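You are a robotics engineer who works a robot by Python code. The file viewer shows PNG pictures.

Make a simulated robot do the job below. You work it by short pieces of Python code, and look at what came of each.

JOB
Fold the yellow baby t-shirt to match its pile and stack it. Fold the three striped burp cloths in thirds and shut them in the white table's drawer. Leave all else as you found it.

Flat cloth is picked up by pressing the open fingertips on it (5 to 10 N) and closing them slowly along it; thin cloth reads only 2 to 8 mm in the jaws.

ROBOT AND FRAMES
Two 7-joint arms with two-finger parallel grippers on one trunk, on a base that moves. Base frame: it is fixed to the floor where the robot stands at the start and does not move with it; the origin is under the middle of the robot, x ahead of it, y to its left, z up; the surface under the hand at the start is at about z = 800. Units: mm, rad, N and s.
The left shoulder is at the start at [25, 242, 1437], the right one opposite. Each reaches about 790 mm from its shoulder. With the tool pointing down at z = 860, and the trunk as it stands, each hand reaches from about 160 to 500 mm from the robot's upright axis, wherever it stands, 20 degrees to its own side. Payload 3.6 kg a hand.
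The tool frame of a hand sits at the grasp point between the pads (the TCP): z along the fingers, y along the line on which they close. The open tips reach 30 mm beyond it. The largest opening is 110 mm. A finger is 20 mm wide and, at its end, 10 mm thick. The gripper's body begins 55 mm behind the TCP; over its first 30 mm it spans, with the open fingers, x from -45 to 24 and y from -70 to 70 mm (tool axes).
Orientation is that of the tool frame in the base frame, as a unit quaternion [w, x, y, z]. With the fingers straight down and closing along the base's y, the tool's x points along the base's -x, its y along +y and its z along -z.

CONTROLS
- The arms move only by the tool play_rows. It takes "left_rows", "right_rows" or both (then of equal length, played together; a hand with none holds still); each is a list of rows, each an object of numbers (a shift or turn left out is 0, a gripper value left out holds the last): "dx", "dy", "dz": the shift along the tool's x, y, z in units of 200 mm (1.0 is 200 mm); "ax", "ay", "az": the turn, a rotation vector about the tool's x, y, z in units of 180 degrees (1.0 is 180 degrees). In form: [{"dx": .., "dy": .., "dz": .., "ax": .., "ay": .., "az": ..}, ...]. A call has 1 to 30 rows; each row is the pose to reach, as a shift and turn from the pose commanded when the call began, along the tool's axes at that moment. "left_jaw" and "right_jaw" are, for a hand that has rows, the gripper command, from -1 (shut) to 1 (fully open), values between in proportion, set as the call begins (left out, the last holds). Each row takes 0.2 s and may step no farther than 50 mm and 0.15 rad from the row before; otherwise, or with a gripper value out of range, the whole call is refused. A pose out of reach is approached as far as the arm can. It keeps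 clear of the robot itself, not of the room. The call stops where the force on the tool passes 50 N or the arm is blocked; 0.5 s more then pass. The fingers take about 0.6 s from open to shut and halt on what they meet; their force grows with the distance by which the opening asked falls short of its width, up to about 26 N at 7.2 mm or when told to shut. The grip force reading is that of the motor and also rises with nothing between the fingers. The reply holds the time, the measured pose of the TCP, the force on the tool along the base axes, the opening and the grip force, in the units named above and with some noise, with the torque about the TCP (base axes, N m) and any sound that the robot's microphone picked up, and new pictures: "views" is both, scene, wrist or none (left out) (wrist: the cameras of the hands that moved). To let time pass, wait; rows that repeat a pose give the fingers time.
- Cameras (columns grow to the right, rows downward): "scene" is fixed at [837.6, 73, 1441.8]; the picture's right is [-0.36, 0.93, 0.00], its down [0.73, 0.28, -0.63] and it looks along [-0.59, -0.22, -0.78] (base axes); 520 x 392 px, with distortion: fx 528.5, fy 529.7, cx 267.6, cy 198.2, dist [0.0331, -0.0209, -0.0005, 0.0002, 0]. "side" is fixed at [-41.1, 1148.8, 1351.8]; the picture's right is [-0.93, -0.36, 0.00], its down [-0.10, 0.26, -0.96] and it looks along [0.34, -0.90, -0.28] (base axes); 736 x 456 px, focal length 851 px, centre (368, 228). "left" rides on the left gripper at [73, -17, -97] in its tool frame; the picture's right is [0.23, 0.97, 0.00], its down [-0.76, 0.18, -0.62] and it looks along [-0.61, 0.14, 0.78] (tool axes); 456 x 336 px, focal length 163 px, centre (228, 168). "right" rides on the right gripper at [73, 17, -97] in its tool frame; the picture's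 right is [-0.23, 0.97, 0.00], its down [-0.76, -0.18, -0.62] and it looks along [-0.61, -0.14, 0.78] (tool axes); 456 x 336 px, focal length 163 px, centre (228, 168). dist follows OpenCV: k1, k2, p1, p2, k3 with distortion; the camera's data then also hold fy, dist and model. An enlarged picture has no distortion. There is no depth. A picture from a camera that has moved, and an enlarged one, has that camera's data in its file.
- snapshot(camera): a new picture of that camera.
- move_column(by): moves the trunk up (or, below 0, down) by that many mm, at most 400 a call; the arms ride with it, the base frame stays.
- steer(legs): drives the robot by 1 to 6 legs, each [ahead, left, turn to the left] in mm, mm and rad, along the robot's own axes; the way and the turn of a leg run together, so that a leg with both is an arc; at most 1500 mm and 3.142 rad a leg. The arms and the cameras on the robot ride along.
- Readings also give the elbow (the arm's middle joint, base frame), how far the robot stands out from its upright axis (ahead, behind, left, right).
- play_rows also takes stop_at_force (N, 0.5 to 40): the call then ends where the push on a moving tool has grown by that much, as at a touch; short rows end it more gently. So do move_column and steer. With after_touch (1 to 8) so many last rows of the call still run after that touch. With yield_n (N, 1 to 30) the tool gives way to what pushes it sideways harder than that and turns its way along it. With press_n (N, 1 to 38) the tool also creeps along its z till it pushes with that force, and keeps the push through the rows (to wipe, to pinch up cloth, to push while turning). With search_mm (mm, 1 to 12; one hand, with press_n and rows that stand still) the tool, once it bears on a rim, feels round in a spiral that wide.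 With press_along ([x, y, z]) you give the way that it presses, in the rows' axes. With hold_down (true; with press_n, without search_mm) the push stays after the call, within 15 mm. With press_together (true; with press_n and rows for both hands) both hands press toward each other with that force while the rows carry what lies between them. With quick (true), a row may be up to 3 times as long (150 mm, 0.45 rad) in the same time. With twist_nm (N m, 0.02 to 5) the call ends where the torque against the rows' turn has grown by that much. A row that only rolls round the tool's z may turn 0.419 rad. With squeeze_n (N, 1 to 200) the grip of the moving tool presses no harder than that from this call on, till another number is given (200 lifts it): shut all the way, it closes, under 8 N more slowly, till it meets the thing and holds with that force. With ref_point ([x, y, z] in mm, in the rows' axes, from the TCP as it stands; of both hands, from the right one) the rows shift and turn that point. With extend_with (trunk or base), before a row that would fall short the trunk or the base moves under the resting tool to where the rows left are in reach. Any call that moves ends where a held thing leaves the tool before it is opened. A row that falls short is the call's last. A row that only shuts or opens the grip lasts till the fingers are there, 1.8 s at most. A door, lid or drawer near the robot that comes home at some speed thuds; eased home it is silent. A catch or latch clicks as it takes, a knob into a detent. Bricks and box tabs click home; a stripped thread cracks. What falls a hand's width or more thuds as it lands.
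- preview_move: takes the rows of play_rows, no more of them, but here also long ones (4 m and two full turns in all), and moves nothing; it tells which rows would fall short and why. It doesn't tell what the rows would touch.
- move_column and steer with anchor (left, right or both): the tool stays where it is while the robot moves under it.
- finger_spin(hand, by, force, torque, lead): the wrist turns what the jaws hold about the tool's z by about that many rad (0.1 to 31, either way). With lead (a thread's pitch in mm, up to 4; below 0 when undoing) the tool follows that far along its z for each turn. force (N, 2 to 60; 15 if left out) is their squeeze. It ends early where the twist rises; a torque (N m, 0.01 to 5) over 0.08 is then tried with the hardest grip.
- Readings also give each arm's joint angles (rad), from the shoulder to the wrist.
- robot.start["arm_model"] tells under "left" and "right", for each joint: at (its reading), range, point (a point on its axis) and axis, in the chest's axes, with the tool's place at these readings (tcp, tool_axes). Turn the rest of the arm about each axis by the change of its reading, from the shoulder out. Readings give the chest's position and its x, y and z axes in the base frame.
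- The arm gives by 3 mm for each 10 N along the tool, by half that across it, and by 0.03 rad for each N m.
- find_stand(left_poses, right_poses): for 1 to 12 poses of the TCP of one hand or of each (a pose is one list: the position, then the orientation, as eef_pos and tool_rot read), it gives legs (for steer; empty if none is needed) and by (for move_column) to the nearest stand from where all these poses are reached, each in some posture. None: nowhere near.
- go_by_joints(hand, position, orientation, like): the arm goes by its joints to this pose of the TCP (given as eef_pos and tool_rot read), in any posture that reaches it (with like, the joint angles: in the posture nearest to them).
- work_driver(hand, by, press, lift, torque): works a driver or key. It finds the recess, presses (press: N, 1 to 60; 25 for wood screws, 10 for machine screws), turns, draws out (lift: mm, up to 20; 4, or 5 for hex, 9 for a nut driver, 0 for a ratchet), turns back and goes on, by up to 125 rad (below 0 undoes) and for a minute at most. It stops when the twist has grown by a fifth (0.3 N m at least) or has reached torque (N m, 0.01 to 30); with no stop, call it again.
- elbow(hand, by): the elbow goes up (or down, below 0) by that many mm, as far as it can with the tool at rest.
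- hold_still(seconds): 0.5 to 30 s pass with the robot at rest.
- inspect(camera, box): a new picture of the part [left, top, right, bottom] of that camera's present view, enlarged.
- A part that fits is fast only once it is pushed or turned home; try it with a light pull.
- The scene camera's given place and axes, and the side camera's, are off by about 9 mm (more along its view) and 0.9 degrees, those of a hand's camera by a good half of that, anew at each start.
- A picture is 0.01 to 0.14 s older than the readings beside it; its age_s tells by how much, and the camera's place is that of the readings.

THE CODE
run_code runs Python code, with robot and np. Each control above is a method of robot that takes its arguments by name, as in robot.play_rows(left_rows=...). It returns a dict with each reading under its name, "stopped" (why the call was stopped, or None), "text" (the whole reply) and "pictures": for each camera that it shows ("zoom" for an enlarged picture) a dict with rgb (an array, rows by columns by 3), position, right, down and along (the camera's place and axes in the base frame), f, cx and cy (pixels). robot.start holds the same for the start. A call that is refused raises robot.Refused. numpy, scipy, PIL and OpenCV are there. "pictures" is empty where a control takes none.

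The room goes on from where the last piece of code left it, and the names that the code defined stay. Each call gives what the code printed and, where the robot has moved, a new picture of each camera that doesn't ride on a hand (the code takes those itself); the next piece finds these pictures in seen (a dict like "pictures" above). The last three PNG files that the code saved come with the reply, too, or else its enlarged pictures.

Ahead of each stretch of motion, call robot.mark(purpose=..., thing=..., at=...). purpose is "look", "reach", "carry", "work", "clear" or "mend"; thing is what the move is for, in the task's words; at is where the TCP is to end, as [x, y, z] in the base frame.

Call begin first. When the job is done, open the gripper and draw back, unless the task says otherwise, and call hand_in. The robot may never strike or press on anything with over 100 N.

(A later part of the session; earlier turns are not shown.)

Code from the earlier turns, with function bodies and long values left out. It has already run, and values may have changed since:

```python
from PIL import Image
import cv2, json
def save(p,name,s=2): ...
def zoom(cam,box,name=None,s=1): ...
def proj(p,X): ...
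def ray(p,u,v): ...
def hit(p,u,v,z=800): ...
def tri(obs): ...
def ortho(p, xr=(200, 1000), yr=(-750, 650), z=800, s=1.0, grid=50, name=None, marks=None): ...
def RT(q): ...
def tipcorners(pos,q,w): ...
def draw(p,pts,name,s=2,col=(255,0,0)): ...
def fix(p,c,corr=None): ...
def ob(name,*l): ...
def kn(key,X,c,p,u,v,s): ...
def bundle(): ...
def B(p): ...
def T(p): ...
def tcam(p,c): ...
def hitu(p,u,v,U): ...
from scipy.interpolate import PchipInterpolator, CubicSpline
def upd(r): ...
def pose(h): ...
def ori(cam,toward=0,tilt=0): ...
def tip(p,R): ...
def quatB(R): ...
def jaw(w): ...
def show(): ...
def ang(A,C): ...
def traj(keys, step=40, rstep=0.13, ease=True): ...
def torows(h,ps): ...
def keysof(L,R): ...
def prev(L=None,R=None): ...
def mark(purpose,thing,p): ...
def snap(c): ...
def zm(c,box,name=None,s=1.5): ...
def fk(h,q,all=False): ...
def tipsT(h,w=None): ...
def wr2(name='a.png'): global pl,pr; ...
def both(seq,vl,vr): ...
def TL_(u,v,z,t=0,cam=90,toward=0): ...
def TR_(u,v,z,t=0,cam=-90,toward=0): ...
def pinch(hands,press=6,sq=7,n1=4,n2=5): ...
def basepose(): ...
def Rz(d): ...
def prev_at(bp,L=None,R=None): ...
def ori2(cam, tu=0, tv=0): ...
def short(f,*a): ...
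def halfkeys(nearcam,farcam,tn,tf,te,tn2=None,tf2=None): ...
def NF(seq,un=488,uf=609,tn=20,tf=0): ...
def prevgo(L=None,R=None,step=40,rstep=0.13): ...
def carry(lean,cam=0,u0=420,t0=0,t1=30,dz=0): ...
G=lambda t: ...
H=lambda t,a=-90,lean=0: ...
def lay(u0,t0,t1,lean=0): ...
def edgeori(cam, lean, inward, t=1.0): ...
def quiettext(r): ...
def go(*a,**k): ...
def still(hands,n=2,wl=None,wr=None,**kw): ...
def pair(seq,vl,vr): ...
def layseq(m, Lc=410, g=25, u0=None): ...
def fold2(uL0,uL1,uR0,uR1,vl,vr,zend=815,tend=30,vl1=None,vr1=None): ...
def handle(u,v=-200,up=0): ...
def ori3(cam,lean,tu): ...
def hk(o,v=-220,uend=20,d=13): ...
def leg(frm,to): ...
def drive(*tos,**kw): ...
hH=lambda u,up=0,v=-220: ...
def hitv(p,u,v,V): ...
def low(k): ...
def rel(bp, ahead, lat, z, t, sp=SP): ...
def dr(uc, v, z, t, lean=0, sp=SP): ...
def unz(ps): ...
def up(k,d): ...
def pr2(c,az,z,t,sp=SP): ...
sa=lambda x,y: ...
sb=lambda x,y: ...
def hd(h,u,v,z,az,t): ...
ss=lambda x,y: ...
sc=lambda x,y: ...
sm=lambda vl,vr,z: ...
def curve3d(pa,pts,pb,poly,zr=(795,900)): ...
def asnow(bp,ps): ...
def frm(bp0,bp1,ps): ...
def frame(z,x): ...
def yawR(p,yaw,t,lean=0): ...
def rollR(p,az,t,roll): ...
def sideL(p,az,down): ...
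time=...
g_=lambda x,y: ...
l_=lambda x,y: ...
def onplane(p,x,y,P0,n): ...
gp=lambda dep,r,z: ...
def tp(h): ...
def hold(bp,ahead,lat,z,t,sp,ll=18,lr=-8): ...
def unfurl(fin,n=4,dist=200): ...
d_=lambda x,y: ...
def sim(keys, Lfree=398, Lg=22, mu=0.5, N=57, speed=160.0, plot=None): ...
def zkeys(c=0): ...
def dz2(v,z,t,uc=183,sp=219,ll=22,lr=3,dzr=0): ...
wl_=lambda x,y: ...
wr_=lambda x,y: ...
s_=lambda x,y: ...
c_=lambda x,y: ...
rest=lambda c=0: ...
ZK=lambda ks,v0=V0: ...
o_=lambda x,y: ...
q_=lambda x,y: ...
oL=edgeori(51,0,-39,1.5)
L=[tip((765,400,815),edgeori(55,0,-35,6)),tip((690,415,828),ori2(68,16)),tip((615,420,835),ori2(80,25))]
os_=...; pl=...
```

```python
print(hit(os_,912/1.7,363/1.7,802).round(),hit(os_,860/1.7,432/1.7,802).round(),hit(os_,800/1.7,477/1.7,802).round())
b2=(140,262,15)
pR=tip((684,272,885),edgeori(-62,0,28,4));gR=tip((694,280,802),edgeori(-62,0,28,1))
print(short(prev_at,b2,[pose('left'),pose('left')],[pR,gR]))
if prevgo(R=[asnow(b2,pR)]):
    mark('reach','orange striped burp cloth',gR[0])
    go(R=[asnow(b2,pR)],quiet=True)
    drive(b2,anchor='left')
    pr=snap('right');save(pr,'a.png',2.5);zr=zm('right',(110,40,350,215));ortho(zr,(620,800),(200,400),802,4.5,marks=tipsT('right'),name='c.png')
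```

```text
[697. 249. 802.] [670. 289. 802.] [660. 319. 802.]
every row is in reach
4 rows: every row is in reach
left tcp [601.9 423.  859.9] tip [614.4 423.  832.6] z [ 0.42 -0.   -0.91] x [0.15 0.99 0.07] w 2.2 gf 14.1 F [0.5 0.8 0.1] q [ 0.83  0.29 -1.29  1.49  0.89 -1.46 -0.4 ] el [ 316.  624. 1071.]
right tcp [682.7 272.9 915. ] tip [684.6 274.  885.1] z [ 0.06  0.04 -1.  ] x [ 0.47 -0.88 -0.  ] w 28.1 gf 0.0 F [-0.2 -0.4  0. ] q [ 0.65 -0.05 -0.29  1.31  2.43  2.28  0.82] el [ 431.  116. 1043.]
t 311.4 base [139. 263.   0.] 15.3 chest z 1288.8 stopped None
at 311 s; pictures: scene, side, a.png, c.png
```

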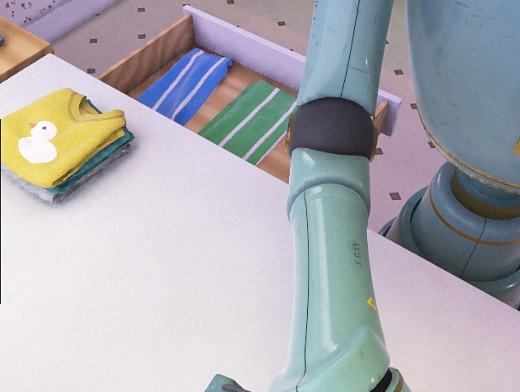

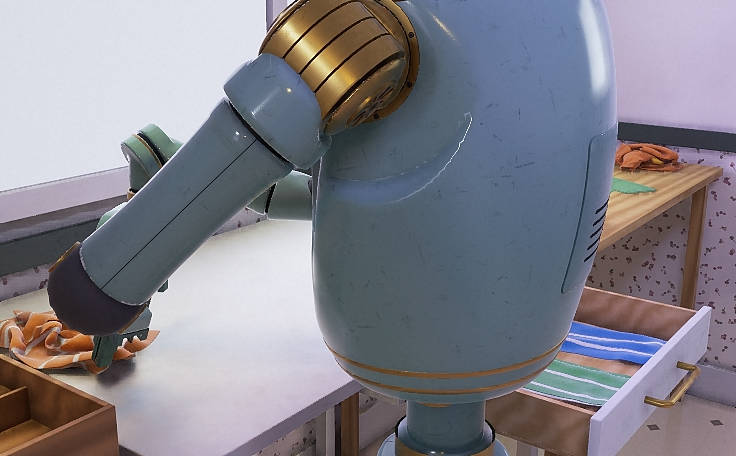

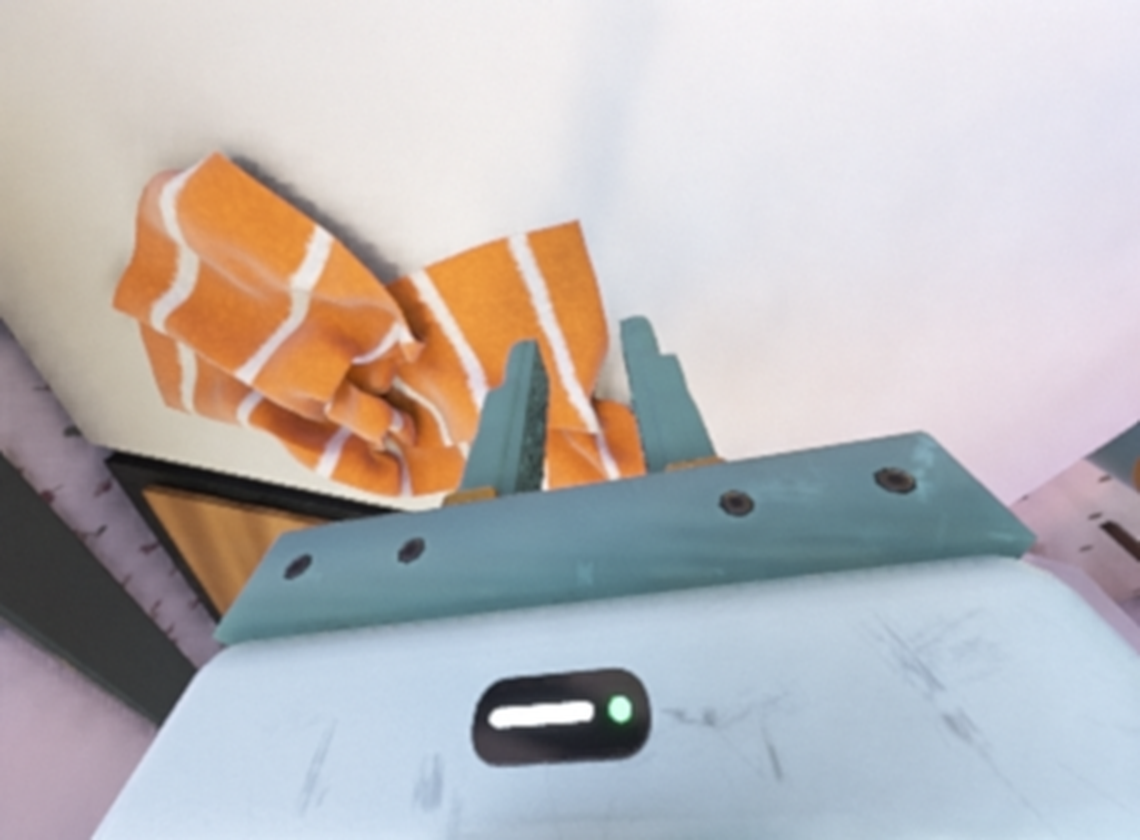

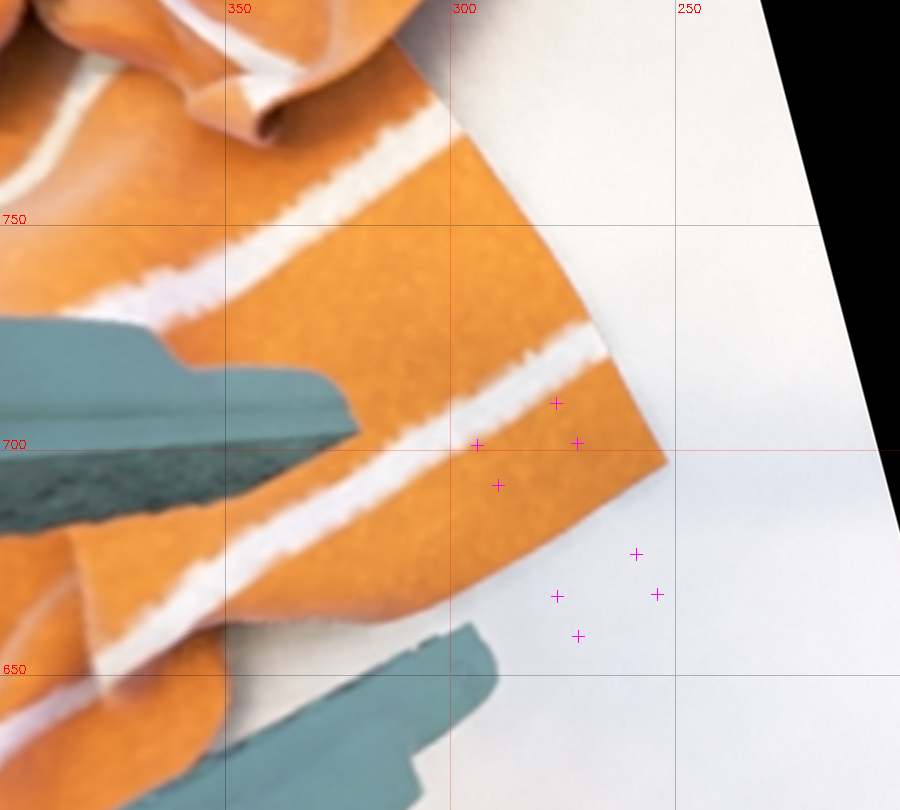

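```python
oR=edgeori(-57,0,33,1.2)
R=[tip((695,273.5,835),oR),tip((696.2,273.7,805),oR)]
if prevgo(R=R):
    go(R=R,step=[30,16],quiet=True)
    pinch(['right'],press=6,n1=2,n2=4)
    zr=zm('right',(120,70,300,205),'a.png',2.2);zl=zm('left',(170,90,330,210),'b.png',2)
```

```text
4 rows: every row is in reach
left tcp [601.5 422.7 860.3] tip [614.1 422.7 833.1] z [ 0.42 -0.   -0.91] x [0.15 0.99 0.07] w 2.2 gf 14.0 F [0.6 0.4 0.3] q [ 0.83  0.29 -1.29  1.49  0.89 -1.46 -0.4 ] el [ 316.  624. 1071.]
right tcp [695.7 273.6 833.1] tip [696.4 273.9 803.1] z [ 0.02  0.01 -1.  ] x [ 0.54 -0.84  0.  ] w 2.2 gf 8.2 F [-0.9 -0.7  8.1] q [ 0.7  -0.15 -0.12  0.91  2.5   1.86  0.86] el [ 434.  144. 1057.]
t 316.3 base [139. 263.   0.] 15.2 chest z 1288.6 stopped None
at 316 s; pictures: scene, side, a.png, b.png
```

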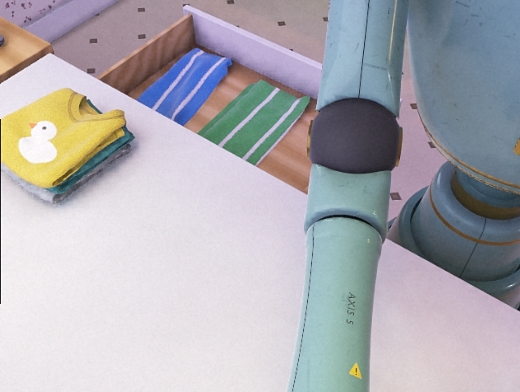

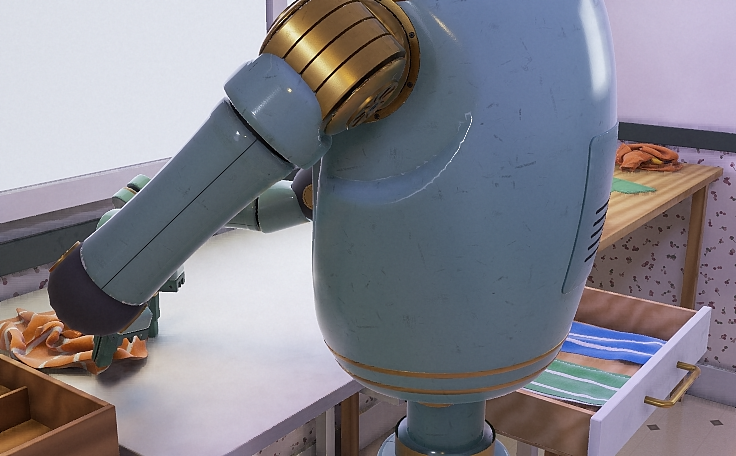

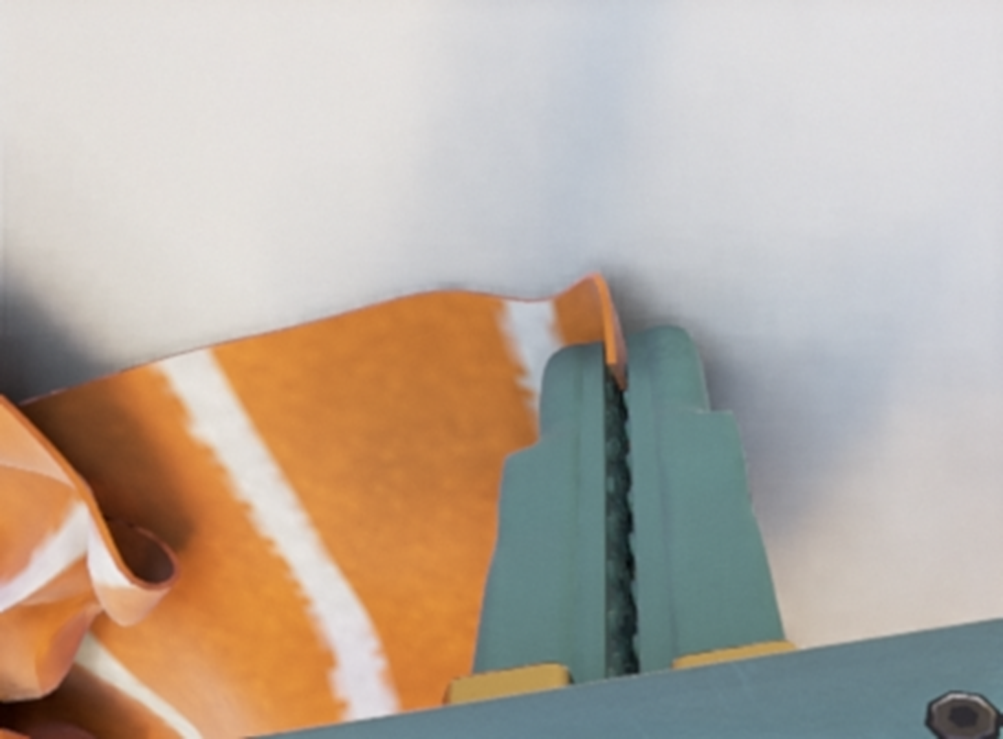

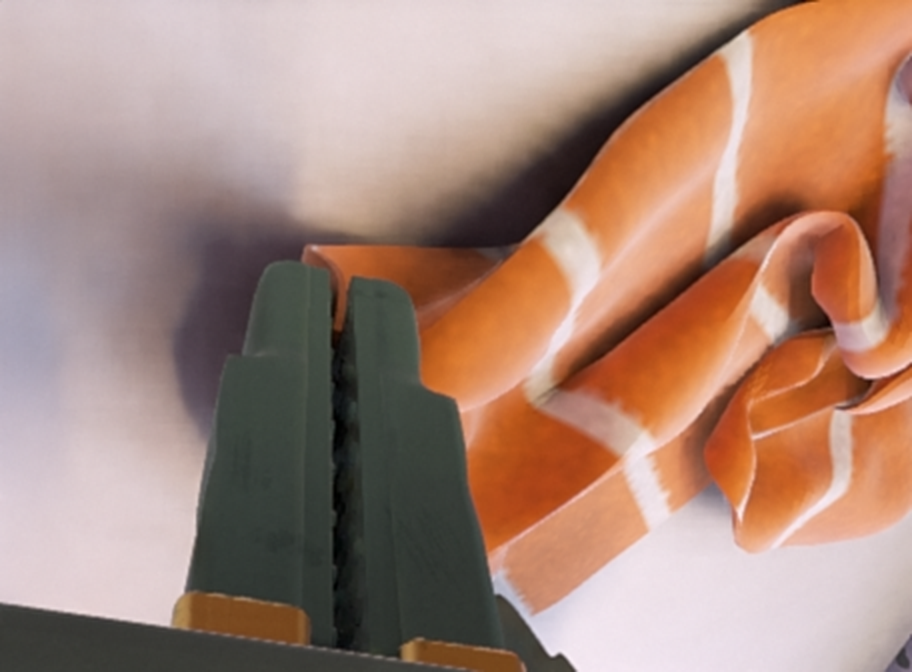

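```python
bp=basepose()
Hf=hold(bp,490,-62,1245,45,218,3,0)
L=[tip((618,424,870),ori2(88,22)),hold(bp,505,-58,990,25,200,0,0)[0],hold(bp,495,-60,1130,35,214,2,0)[0],Hf[0]]
R=[tip((688,262,850),ori2(-62,10)),hold(bp,505,-58,990,25,200,0,0)[1],hold(bp,495,-60,1130,35,214,2,0)[1],Hf[1]]
print([np.round(k[0]+30*k[1][:,2]) for k in L+R])
if prevgo(L,R):
    mark('work','orange striped burp cloth',R[-1][0])
    go(L,R,wl=0,wr=0,step=[25,36,38,38],squeeze_n=200)
    time.sleep(1.5)
    wr2('c.png');ps=snap('scene');save(ps,'a.png',2);pd=snap('side');save(pd,'b.png',1.6)
```

```text
[array([618., 424., 870.]), array([615., 436., 990.]), array([ 604.,  438., 1130.]), array([ 600.,  437., 1245.]), array([688., 262., 850.]), array([668., 243., 992.]), array([ 661.,  232., 1132.]), array([ 657.,  227., 1247.])]
13 rows: every row is in reach
left tcp [ 580.4  429.6 1266.6] tip [ 600.4  436.7 1245.4] z [ 0.67  0.24 -0.71] x [-0.3   0.95  0.04] w 2.2 gf 13.6 F [ 1.5 -2.1  0.3] q [ 1.73  0.32 -1.28  2.01  1.93 -2.46  0.88] el [ 395.  657. 1323.]
right tcp [ 637.5  221.4 1264.6] tip [ 657.7  227.2 1243.2] z [ 0.68  0.19 -0.71] x [ 0.27 -0.96 -0.  ] w 1.8 gf 26.3 F [-1.7  2.5 -0.1] q [ 1.28  0.55 -0.72  2.23  2.65  2.86  1.32] el [ 544.  -31. 1210.]
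t 319.6 base [139. 263.   0.] 15.2 chest z 1288.6 stopped None
at 322 s; pictures: scene, side, c.png, a.png, b.png
```

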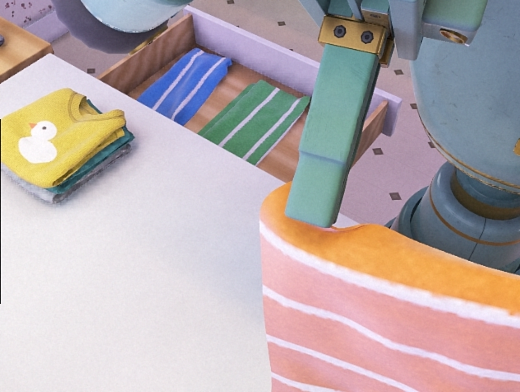

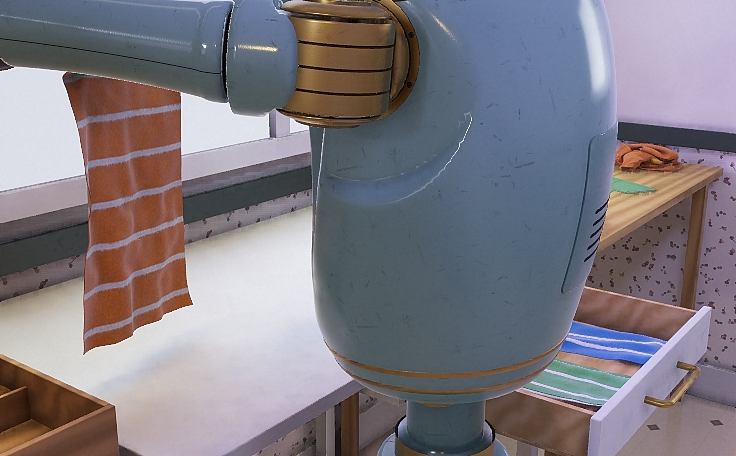

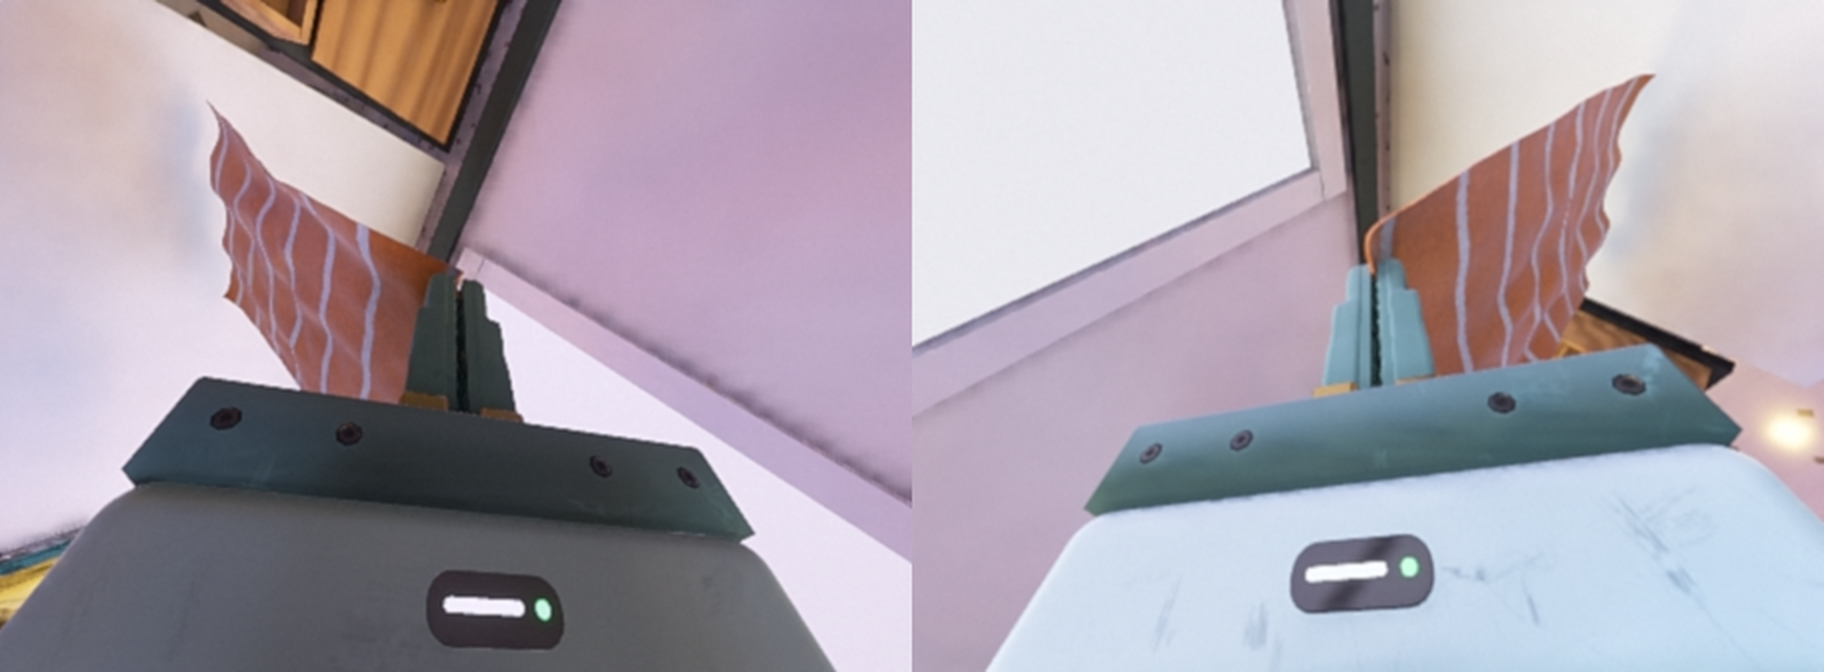

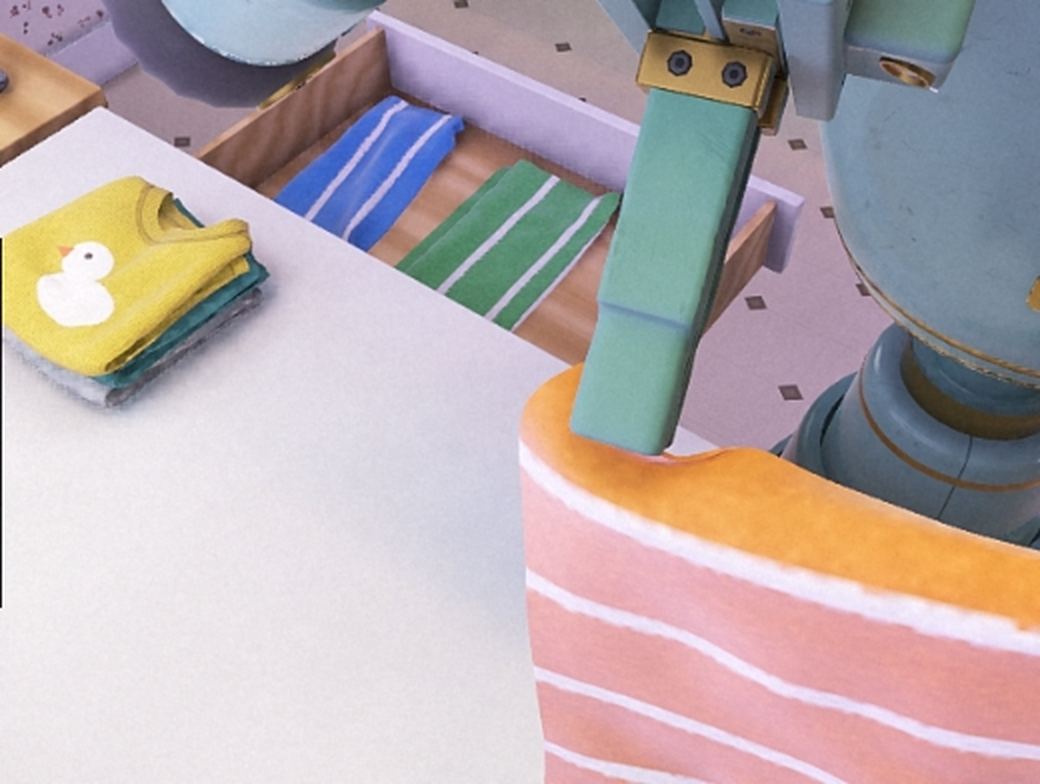

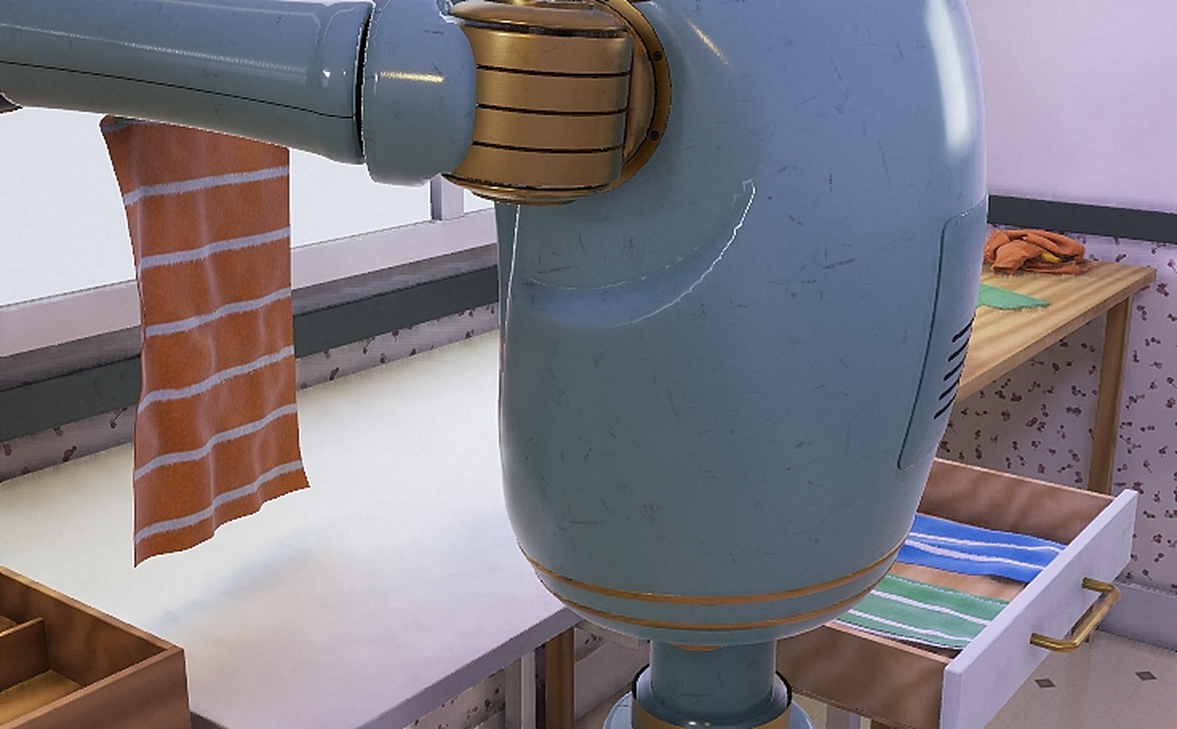

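```python
wl_=lambda x,y:(pl,x/2,y/2);wr_=lambda x,y:(pr,(x-912)/2,y/2);d_=lambda x,y:(pd,x/1.6,y/1.6)
BL,e=tri([wl_(208,100),d_(135,567)]);print('BL',BL.round(),e)
BR,e=tri([wr_(1654,74),d_(309,487)]);print('BR',BR.round(),e,np.linalg.norm(BL-BR))
for a_,b_ in[((1462,176),(288,170)),((1512,145),(289,233)),((1553,122),(291,293)),((1587,102),(293,350)),((1612,88),(296,408)),((1637,78),(302,465))]:
    print(tri([wr_(*a_),d_(*b_)])[0].round())
zm('left',(195,105,265,165),'a.png',1.5);zm('right',(195,95,265,155),'b.png',1.5)
def simw(keys,Lfree=405,Lg=22,mu=0.3,N=58,speed=120.,plot=None,xw=1e9,bump=None):
    ds=Lfree/(N-1);g=9810.;Bm=g*Lg**3;EA=3e8;dt=2.5e-4
    K=np.array(keys,float);seg=np.maximum(np.linalg.norm(np.diff(K[:,:2],axis=0),axis=1)/speed,0.05);t=np.r_[0,np.cumsum(seg)];P=PchipInterpolator(t,K)
    ts=np.arange(-0.6,t[-1]+0.4,dt);H=P(np.clip(ts,0,t[-1]))
    X=np.stack([np.full(N,K[0,0]),K[0,1]-ds*np.arange(N)],1);V=np.zeros_like(X);shots=[];nk=1;xm=-1e9
    for i,h in enumerate(H):
        a=np.radians(h[2]);gh=h[:2]+ds*np.array([np.sin(a),np.cos(a)])
        X[0]=h[:2];Y=np.vstack([gh,X]);d=Y[1:]-Y[:-1];l=np.hypot(d[:,0],d[:,1]);tn=d/l[:,None]
        th=np.arctan2(tn[:-1,0]*tn[1:,1]-tn[:-1,1]*tn[1:,0],(tn[:-1]*tn[1:]).sum(1));M=np.r_[0,Bm*th/ds**2,0]
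        S=(M[:-1]-M[1:])/l;Fe=(EA*(l/ds-1)/ds)[:,None]*tn+S[:,None]*np.stack([-tn[:,1],tn[:,0]],1)
        A=-Fe.copy();A[:-1]+=Fe[1:];A[:,1]-=g
        lap=np.zeros_like(V);lap[1:-1]=V[2:]+V[:-2]-2*V[1:-1]
        V+=dt*(A-(14 if ts[i]<0 else 5)*V+300*lap)
        pen=-(X[:,1]+dt*V[:,1])/dt;c=pen>0
        V[c,1]+=pen[c];V[c,0]-=np.sign(V[c,0])*np.minimum(np.abs(V[c,0]),mu*pen[c])
        pen=(X[:,0]+dt*V[:,0]-xw-np.maximum(X[:,1]-74,0)*1.0)/dt;c=pen>0
        V[c,0]-=np.minimum(pen[c],300);V[c,1]-=np.sign(V[c,1])*np.minimum(np.abs(V[c,1]),mu*pen[c])
        V[0]=0;X+=dt*V;xm=max(xm,X[X[:,1]<74,0].max(initial=-1e9))
        if nk<len(t) and ts[i]>=t[nk]:shots.append(X.copy());nk+=1
    shots.append(X.copy());x=X[::-1,0];s=ds*np.arange(N);dx=np.sign(np.diff(x));tu=[j+1 for j in range(N-2) if dx[j]*dx[j+1]<0]
    if plot:
        im=np.full((900,800,3),255,np.uint8)
        for k,sh in enumerate(shots):cv2.polylines(im,[np.stack([250+2*sh[:,0],860-2*sh[:,1]],1).round().astype(np.int32)],False,(255,0,0) if k==len(shots)-1 else (0,30*k%200,200),1,cv2.LINE_AA)
        cv2.line(im,(int(250+2*min(xw,250)),712),(int(250+2*min(xw,250)),899),(0,0,0),2)
        Image.fromarray(im).save(plot)
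    return 'edge %.0f'%x[0],[(int(s[j]),int(x[j])) for j in tu],'xmax %.0f'%xm
ko=[(-25,419,33),(2,400,32),(68,379,28),(122,335,22),(140,290,16),(138,262,13),(92,225,10),(20,178,8),(-18,144,8),(-26,135,8),(-11,118,9),(49,89,10),(97,56,8),(116,30,5)]
print(simw(ko),simw(ko,xw=134,plot='c.png'))
```

```text
BL [615. 450. 856.] [1.579900443282425, 1.5799004432825015]
BR [654. 215. 848.] [2.0232080973279594, 2.023208097327936] 237.63752568346814
[ 666.  207. 1168.]
[ 669.  209. 1107.]
[ 669.  211. 1047.]
[668. 212. 989.]
[668. 214. 929.]
[663. 216. 870.]
('edge -3', [(142, 130), (277, 11)], 'xmax 168') ('edge -21', [(149, 120), (270, 10)], 'xmax 134')
at 323 s; pictures: a.png, b.png, c.png
```

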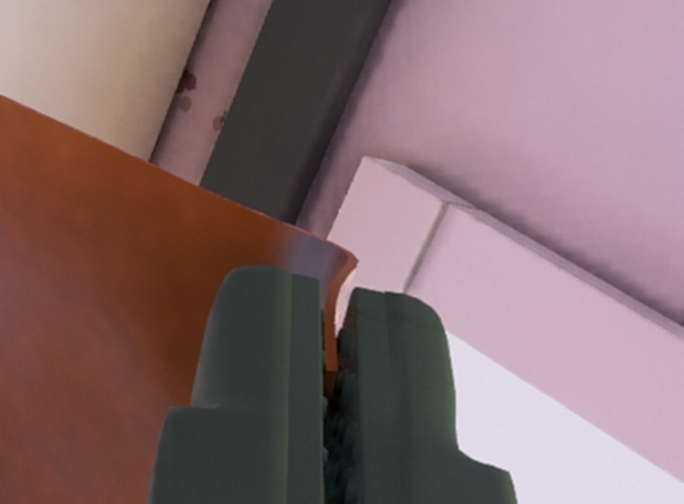

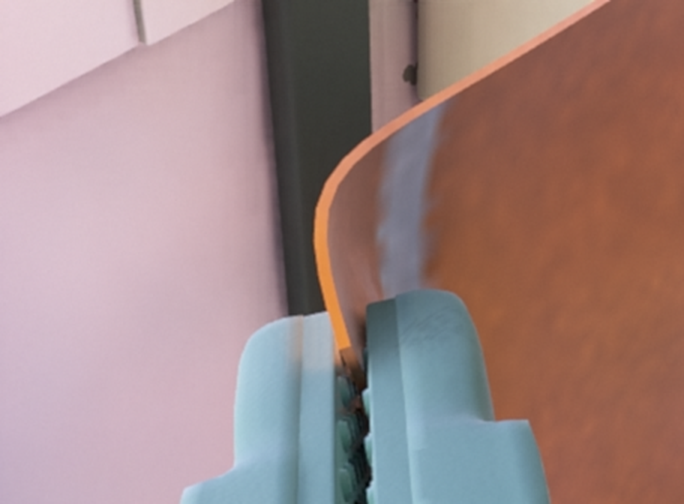

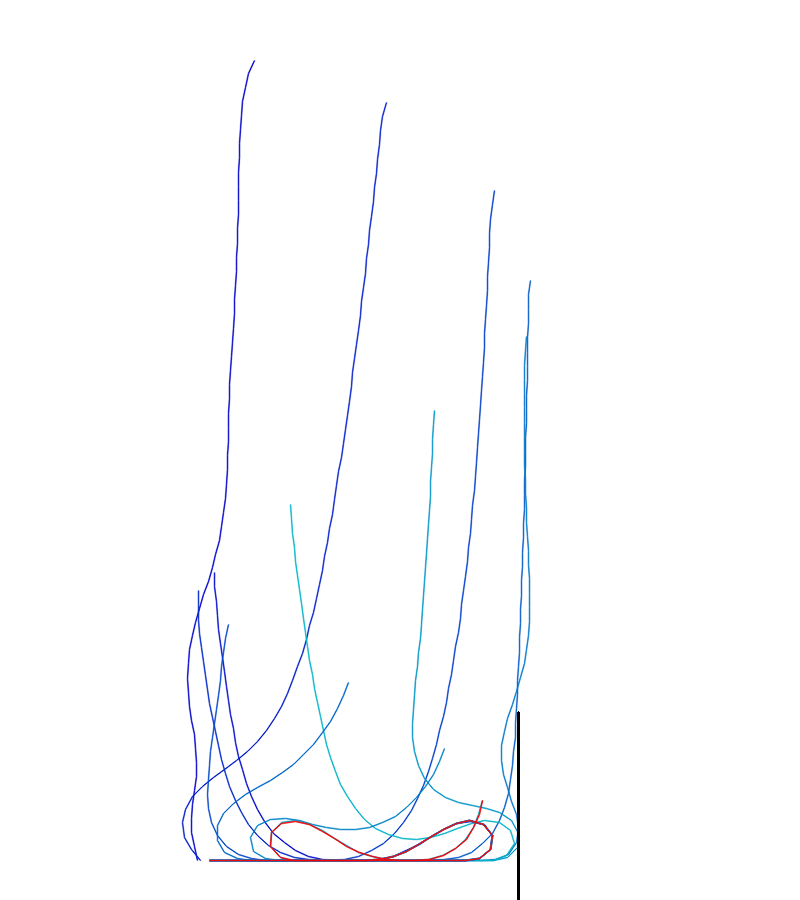

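```python
def okeys(x1,z1,dz=0,x2=-26):
    return [(-25,414,33),(2,395,32),(68,374,28),(x1-8,z1+32,22),(x1,z1,17),(x1-22,z1-30,14),(62,226+dz,11),(12,178+dz/2,8),(x2+4,143,8),(x2,131,8),(x2+14,114,9),(47,86,10),(95,54,8),(114,30,5)]
for x1,z1,dz in[(135,300,0),(125,305,0),(135,305,6),(125,300,-6),(140,310,0)]:
    print(x1,z1,dz,simw(okeys(x1,z1,dz),Lfree=400,xw=134),simw(okeys(x1,z1,dz),Lfree=400,xw=134,mu=0.5))
VO=-119
ZO=lambda ks,v0=VO:unz([dz2(v0+x,690+z,t,185,213,4,0,0) for x,z,t in ks])
bp=basepose()
for bD in[(100,365,-90),(100,345,-90)]:
    L,R=ZO([(-25,480,38)]+okeys(135,300));L=[frm(bp,bD,pose('left'))]+L;R=[frm(bp,bD,pose('right'))]+R
    print(bD,short(prev_at,bD,L,R))
```

```text
135 300 0 ('edge -14', [(140, 119), (266, 5)], 'xmax 134') ('edge -2', [(133, 126), (266, 6)], 'xmax 134')
125 305 0 ('edge -6', [(133, 123), (266, 5)], 'xmax 134') ('edge -5', [(133, 125), (266, 6)], 'xmax 134')
135 305 6 ('edge -8', [(133, 121), (266, 4)], 'xmax 134') ('edge 2', [(133, 126), (266, 5)], 'xmax 134')
125 300 -6 ('edge -9', [(133, 121), (266, 5)], 'xmax 134') ('edge -8', [(140, 123), (266, 7)], 'xmax 134')
140 310 0 ('edge -8', [(133, 122), (266, 5)], 'xmax 134') ('edge 5', [(126, 128), (266, 5)], 'xmax 134')
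(100, 365, -90) every row is in reach
(100, 345, -90) left hand would fall short: row 6 (row 6: joint 4 at its end (1 is at the shoulder); short by 41.0 mm and 0.052 rad
at 323 s; pictures: scene, side
```

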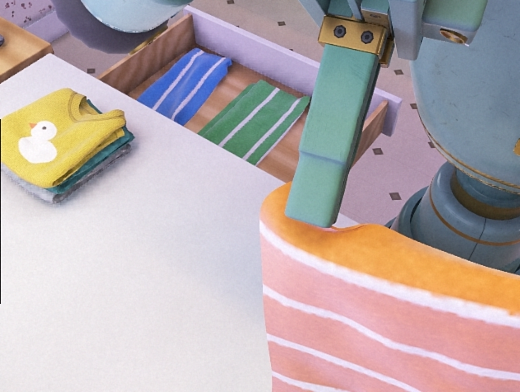

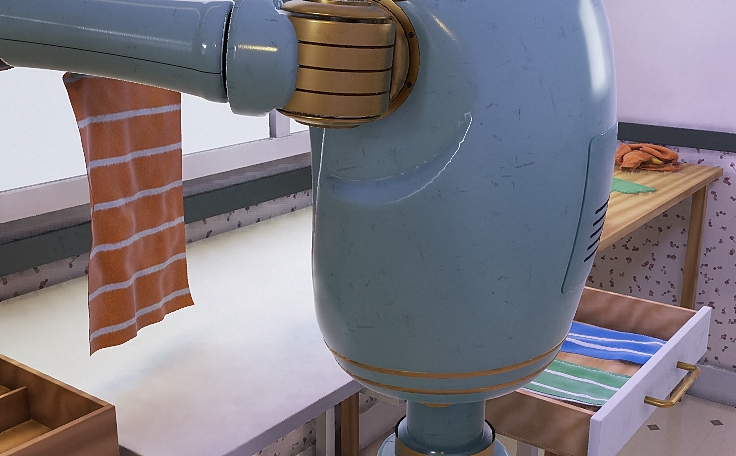

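```python
bD=(82,368,-90)
ko=okeys(135,303,2)
L,R=ZO([(-10,505,40)]+ko);L0=[frm(bp,bD,pose('left'))]+L;R0=[frm(bp,bD,pose('right'))]+R
t_=short(prev_at,bD,L0,R0);print(t_)
if 'every row' in t_:
    mark('carry','orange striped burp cloth',R[1][0])
    drive(bD)
    L,R=ZO([(-12,520,41),(-25,432,34)])
    if prevgo(L,R):
        go(L,R,step=30)
        time.sleep(1.5)
        wr2('c.png');gc=zm('scene',(170,20,400,200),'a.png',2);sd=zm('side',(500,230,730,440),'b.png',1.5)
```

```text
every row is in reach
left tcp [ 123.  -102.4 1265.9] tip [ 124.1 -123.5 1244.6] z [ 0.03 -0.7  -0.71] x [1.   0.01 0.04] w 2.2 gf 14.0 F [-1.8 -0.8  0.4] q [ 1.73  0.33 -1.28  2.01  1.93 -2.46  0.88] el [ 394.   10. 1323.]
right tcp [ -94.1  -97.8 1265.6] tip [ -94.6 -118.9 1244.3] z [-0.01 -0.7  -0.71] x [-1.    0.02 -0.  ] w 1.8 gf 26.2 F [ 2.1  0.9 -0.2] q [ 1.28  0.55 -0.72  2.22  2.65  2.87  1.32] el [-308.   64. 1212.]
t 328.2 base [ 91. 366.   0.] -91.5 chest z 1288.7 stopped None
10 rows: every row is in reach
left tcp [ 289.  -127.9 1146.3] tip [ 291.2 -144.7 1121.5] z [ 0.07 -0.56 -0.83] x [1.   0.04 0.06] w 2.2 gf 14.2 F [ 0.  -0.5  0.6] q [ 1.22  0.78 -1.01  2.14  1.64 -2.22  0.34] el [ 525.   85. 1205.]
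right tcp [  78.  -127.5 1148.4] tip [  78.1 -144.4 1123.6] z [ 0.   -0.56 -0.83] x [-1.    0.   -0.01] w 1.8 gf 26.5 F [ 0.3  0.6 -0.2] q [ 1.14  0.07 -0.96  1.8   2.54  2.61  1.58] el [-159.   44. 1152.]
t 330.9 base [ 91. 366.   0.] -91.5 chest z 1289.1 stopped None
at 332 s; pictures: scene, side, c.png, a.png, b.png
```

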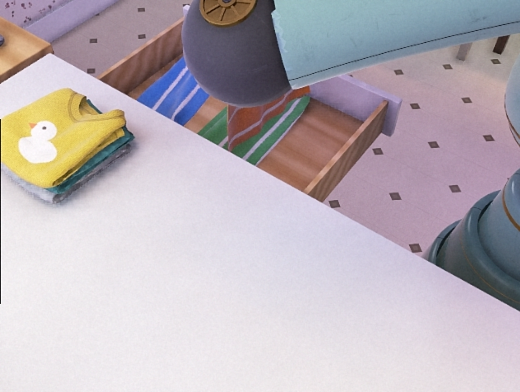

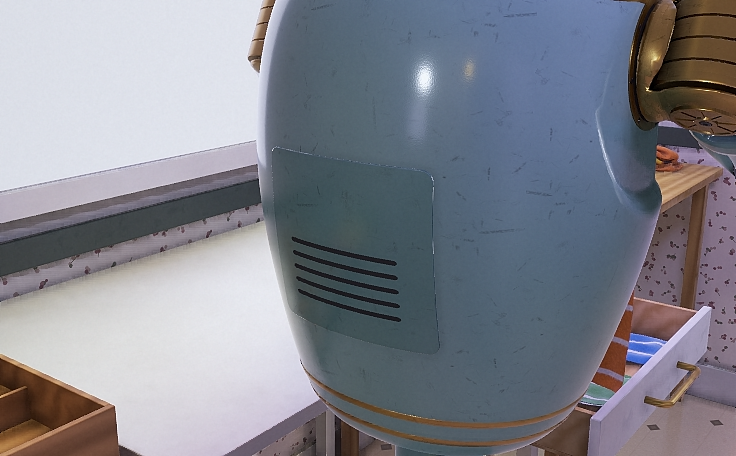

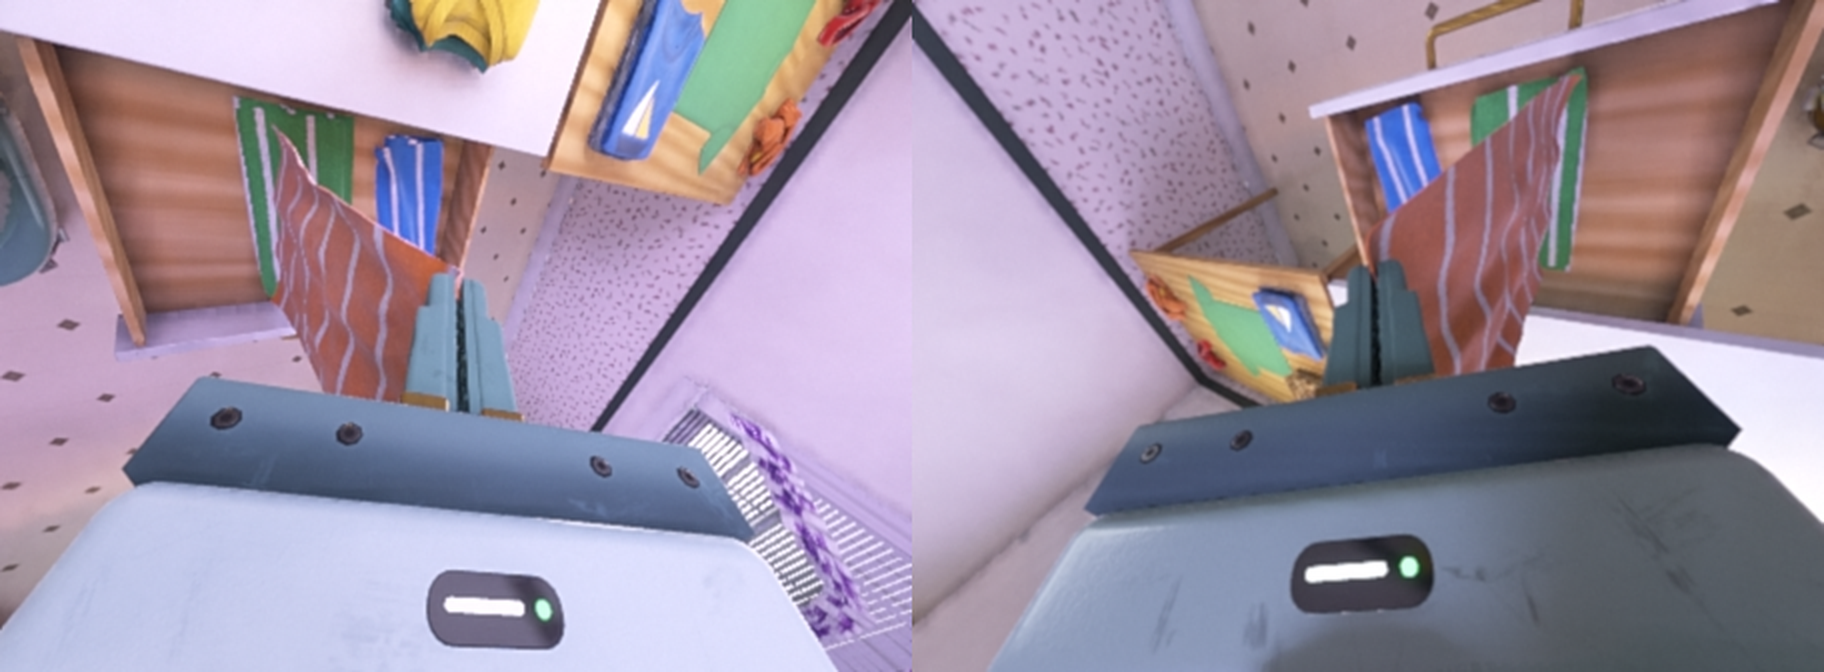

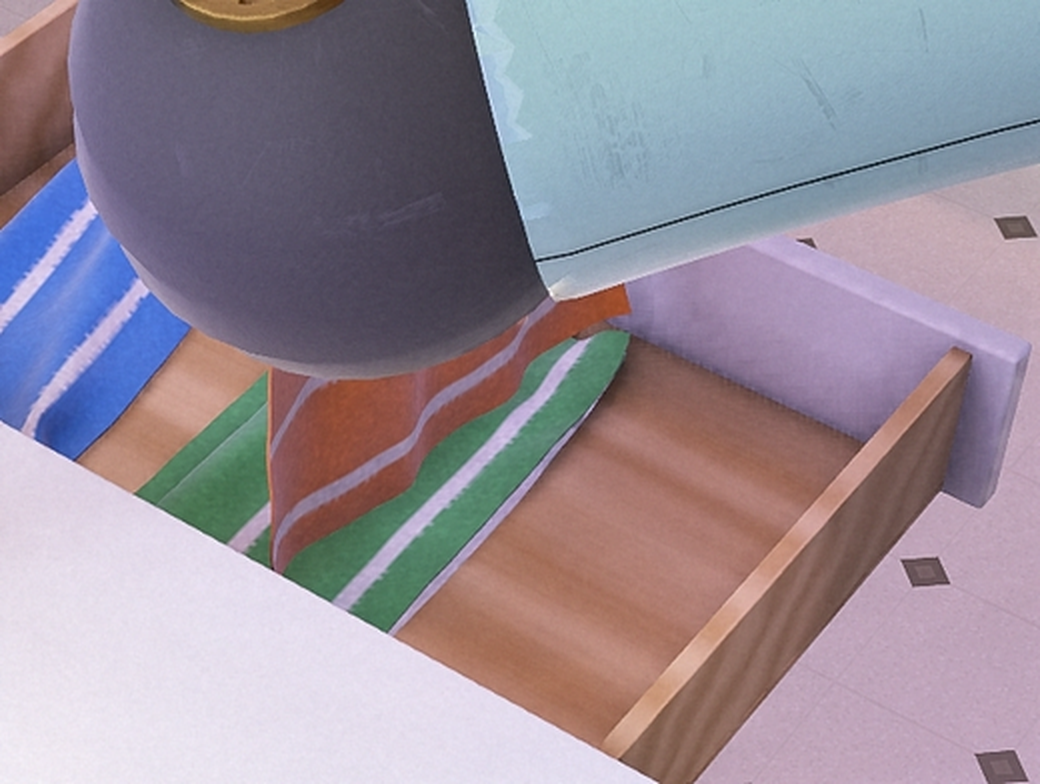

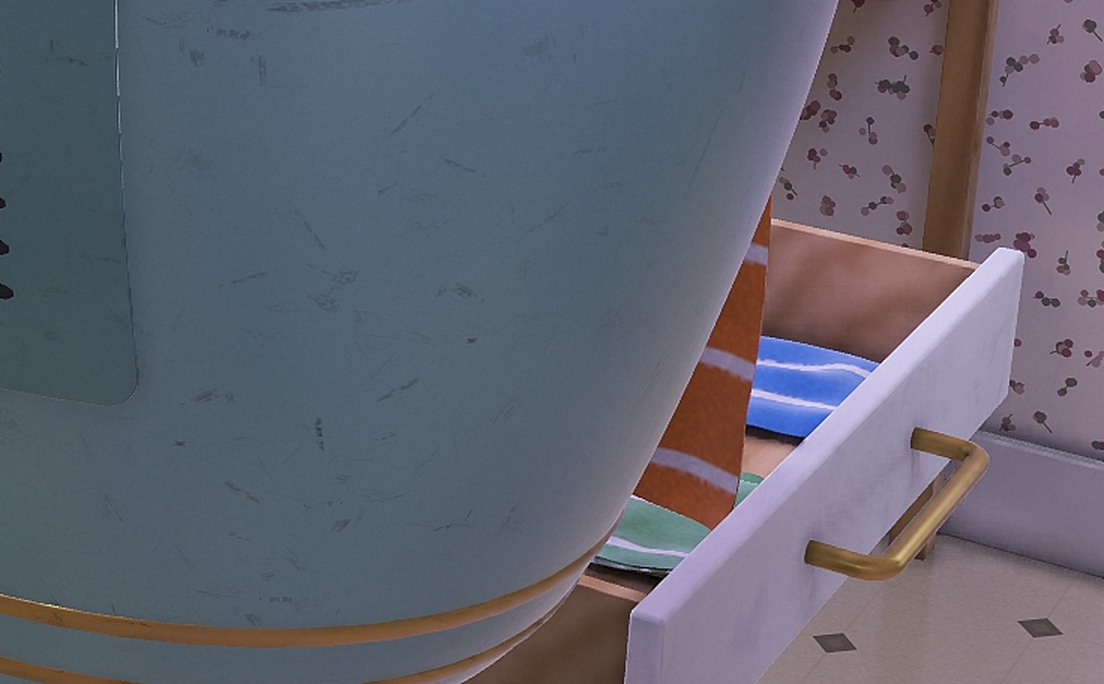

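```python
wl_=lambda x,y:(pl,x/2,y/2);wr_=lambda x,y:(pr,(x-912)/2,y/2);c_=lambda x,y:(gc,x/2,y/2)
b1,e1=tri([wl_(275,125),c_(276,572)]);b2_,e2=tri([wr_(1583,68),c_(630,313)]);print(b1.round(),e1,b2_.round(),e2)
ZO=lambda ks,v0=VO:unz([dz2(v0+x,690+z,t,190,213,4,0,0) for x,z,t in ks])
L,R=ZO([(-20,412,33),(8,393,32),(68,371,28),(112,345,24)])
if prevgo(L,R):
    mark('work','orange striped burp cloth',R[-1][0])
    go(L,R,step=24)
    time.sleep(0.5)
    wr2('c.png');gc=zm('scene',(170,20,400,200),'a.png',2)
    a=ortho(pl,(20,350),(-200,60),694,2.5);b=ortho(pr,(20,350),(-200,60),694,2.5)
    Image.fromarray(np.hstack([a,b])).save('b.png')
```

```text
[ 298. -149.  743.] [1.0344293105283582, 1.0344293105284093] [  54. -132.  720.] [1.3904489390230443, 1.3904489390230426]
6 rows: every row is in reach
left tcp [ 294.1    4.  1062.8] tip [ 296.1   -8.1 1035.4] z [ 0.07 -0.4  -0.91] x [1.   0.03 0.06] w 2.2 gf 13.9 F [ 0.5 -0.8  0.6] q [ 1.05  0.94 -1.16  2.51  1.68 -2.26  0.65] el [ 561.  132. 1182.]
right tcp [  83.6    6.2 1065.3] tip [  83.4   -6.1 1037.9] z [-0.   -0.41 -0.91] x [-1.   -0.    0.01] w 1.8 gf 26.2 F [0.1 0.4 0.1] q [ 1.06  0.15 -1.26  2.12  2.51  2.88  1.79] el [-179.   60. 1123.]
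t 334.3 base [ 91. 366.   0.] -91.5 chest z 1288.5 stopped None
at 335 s; pictures: scene, side, c.png, a.png, b.png
```

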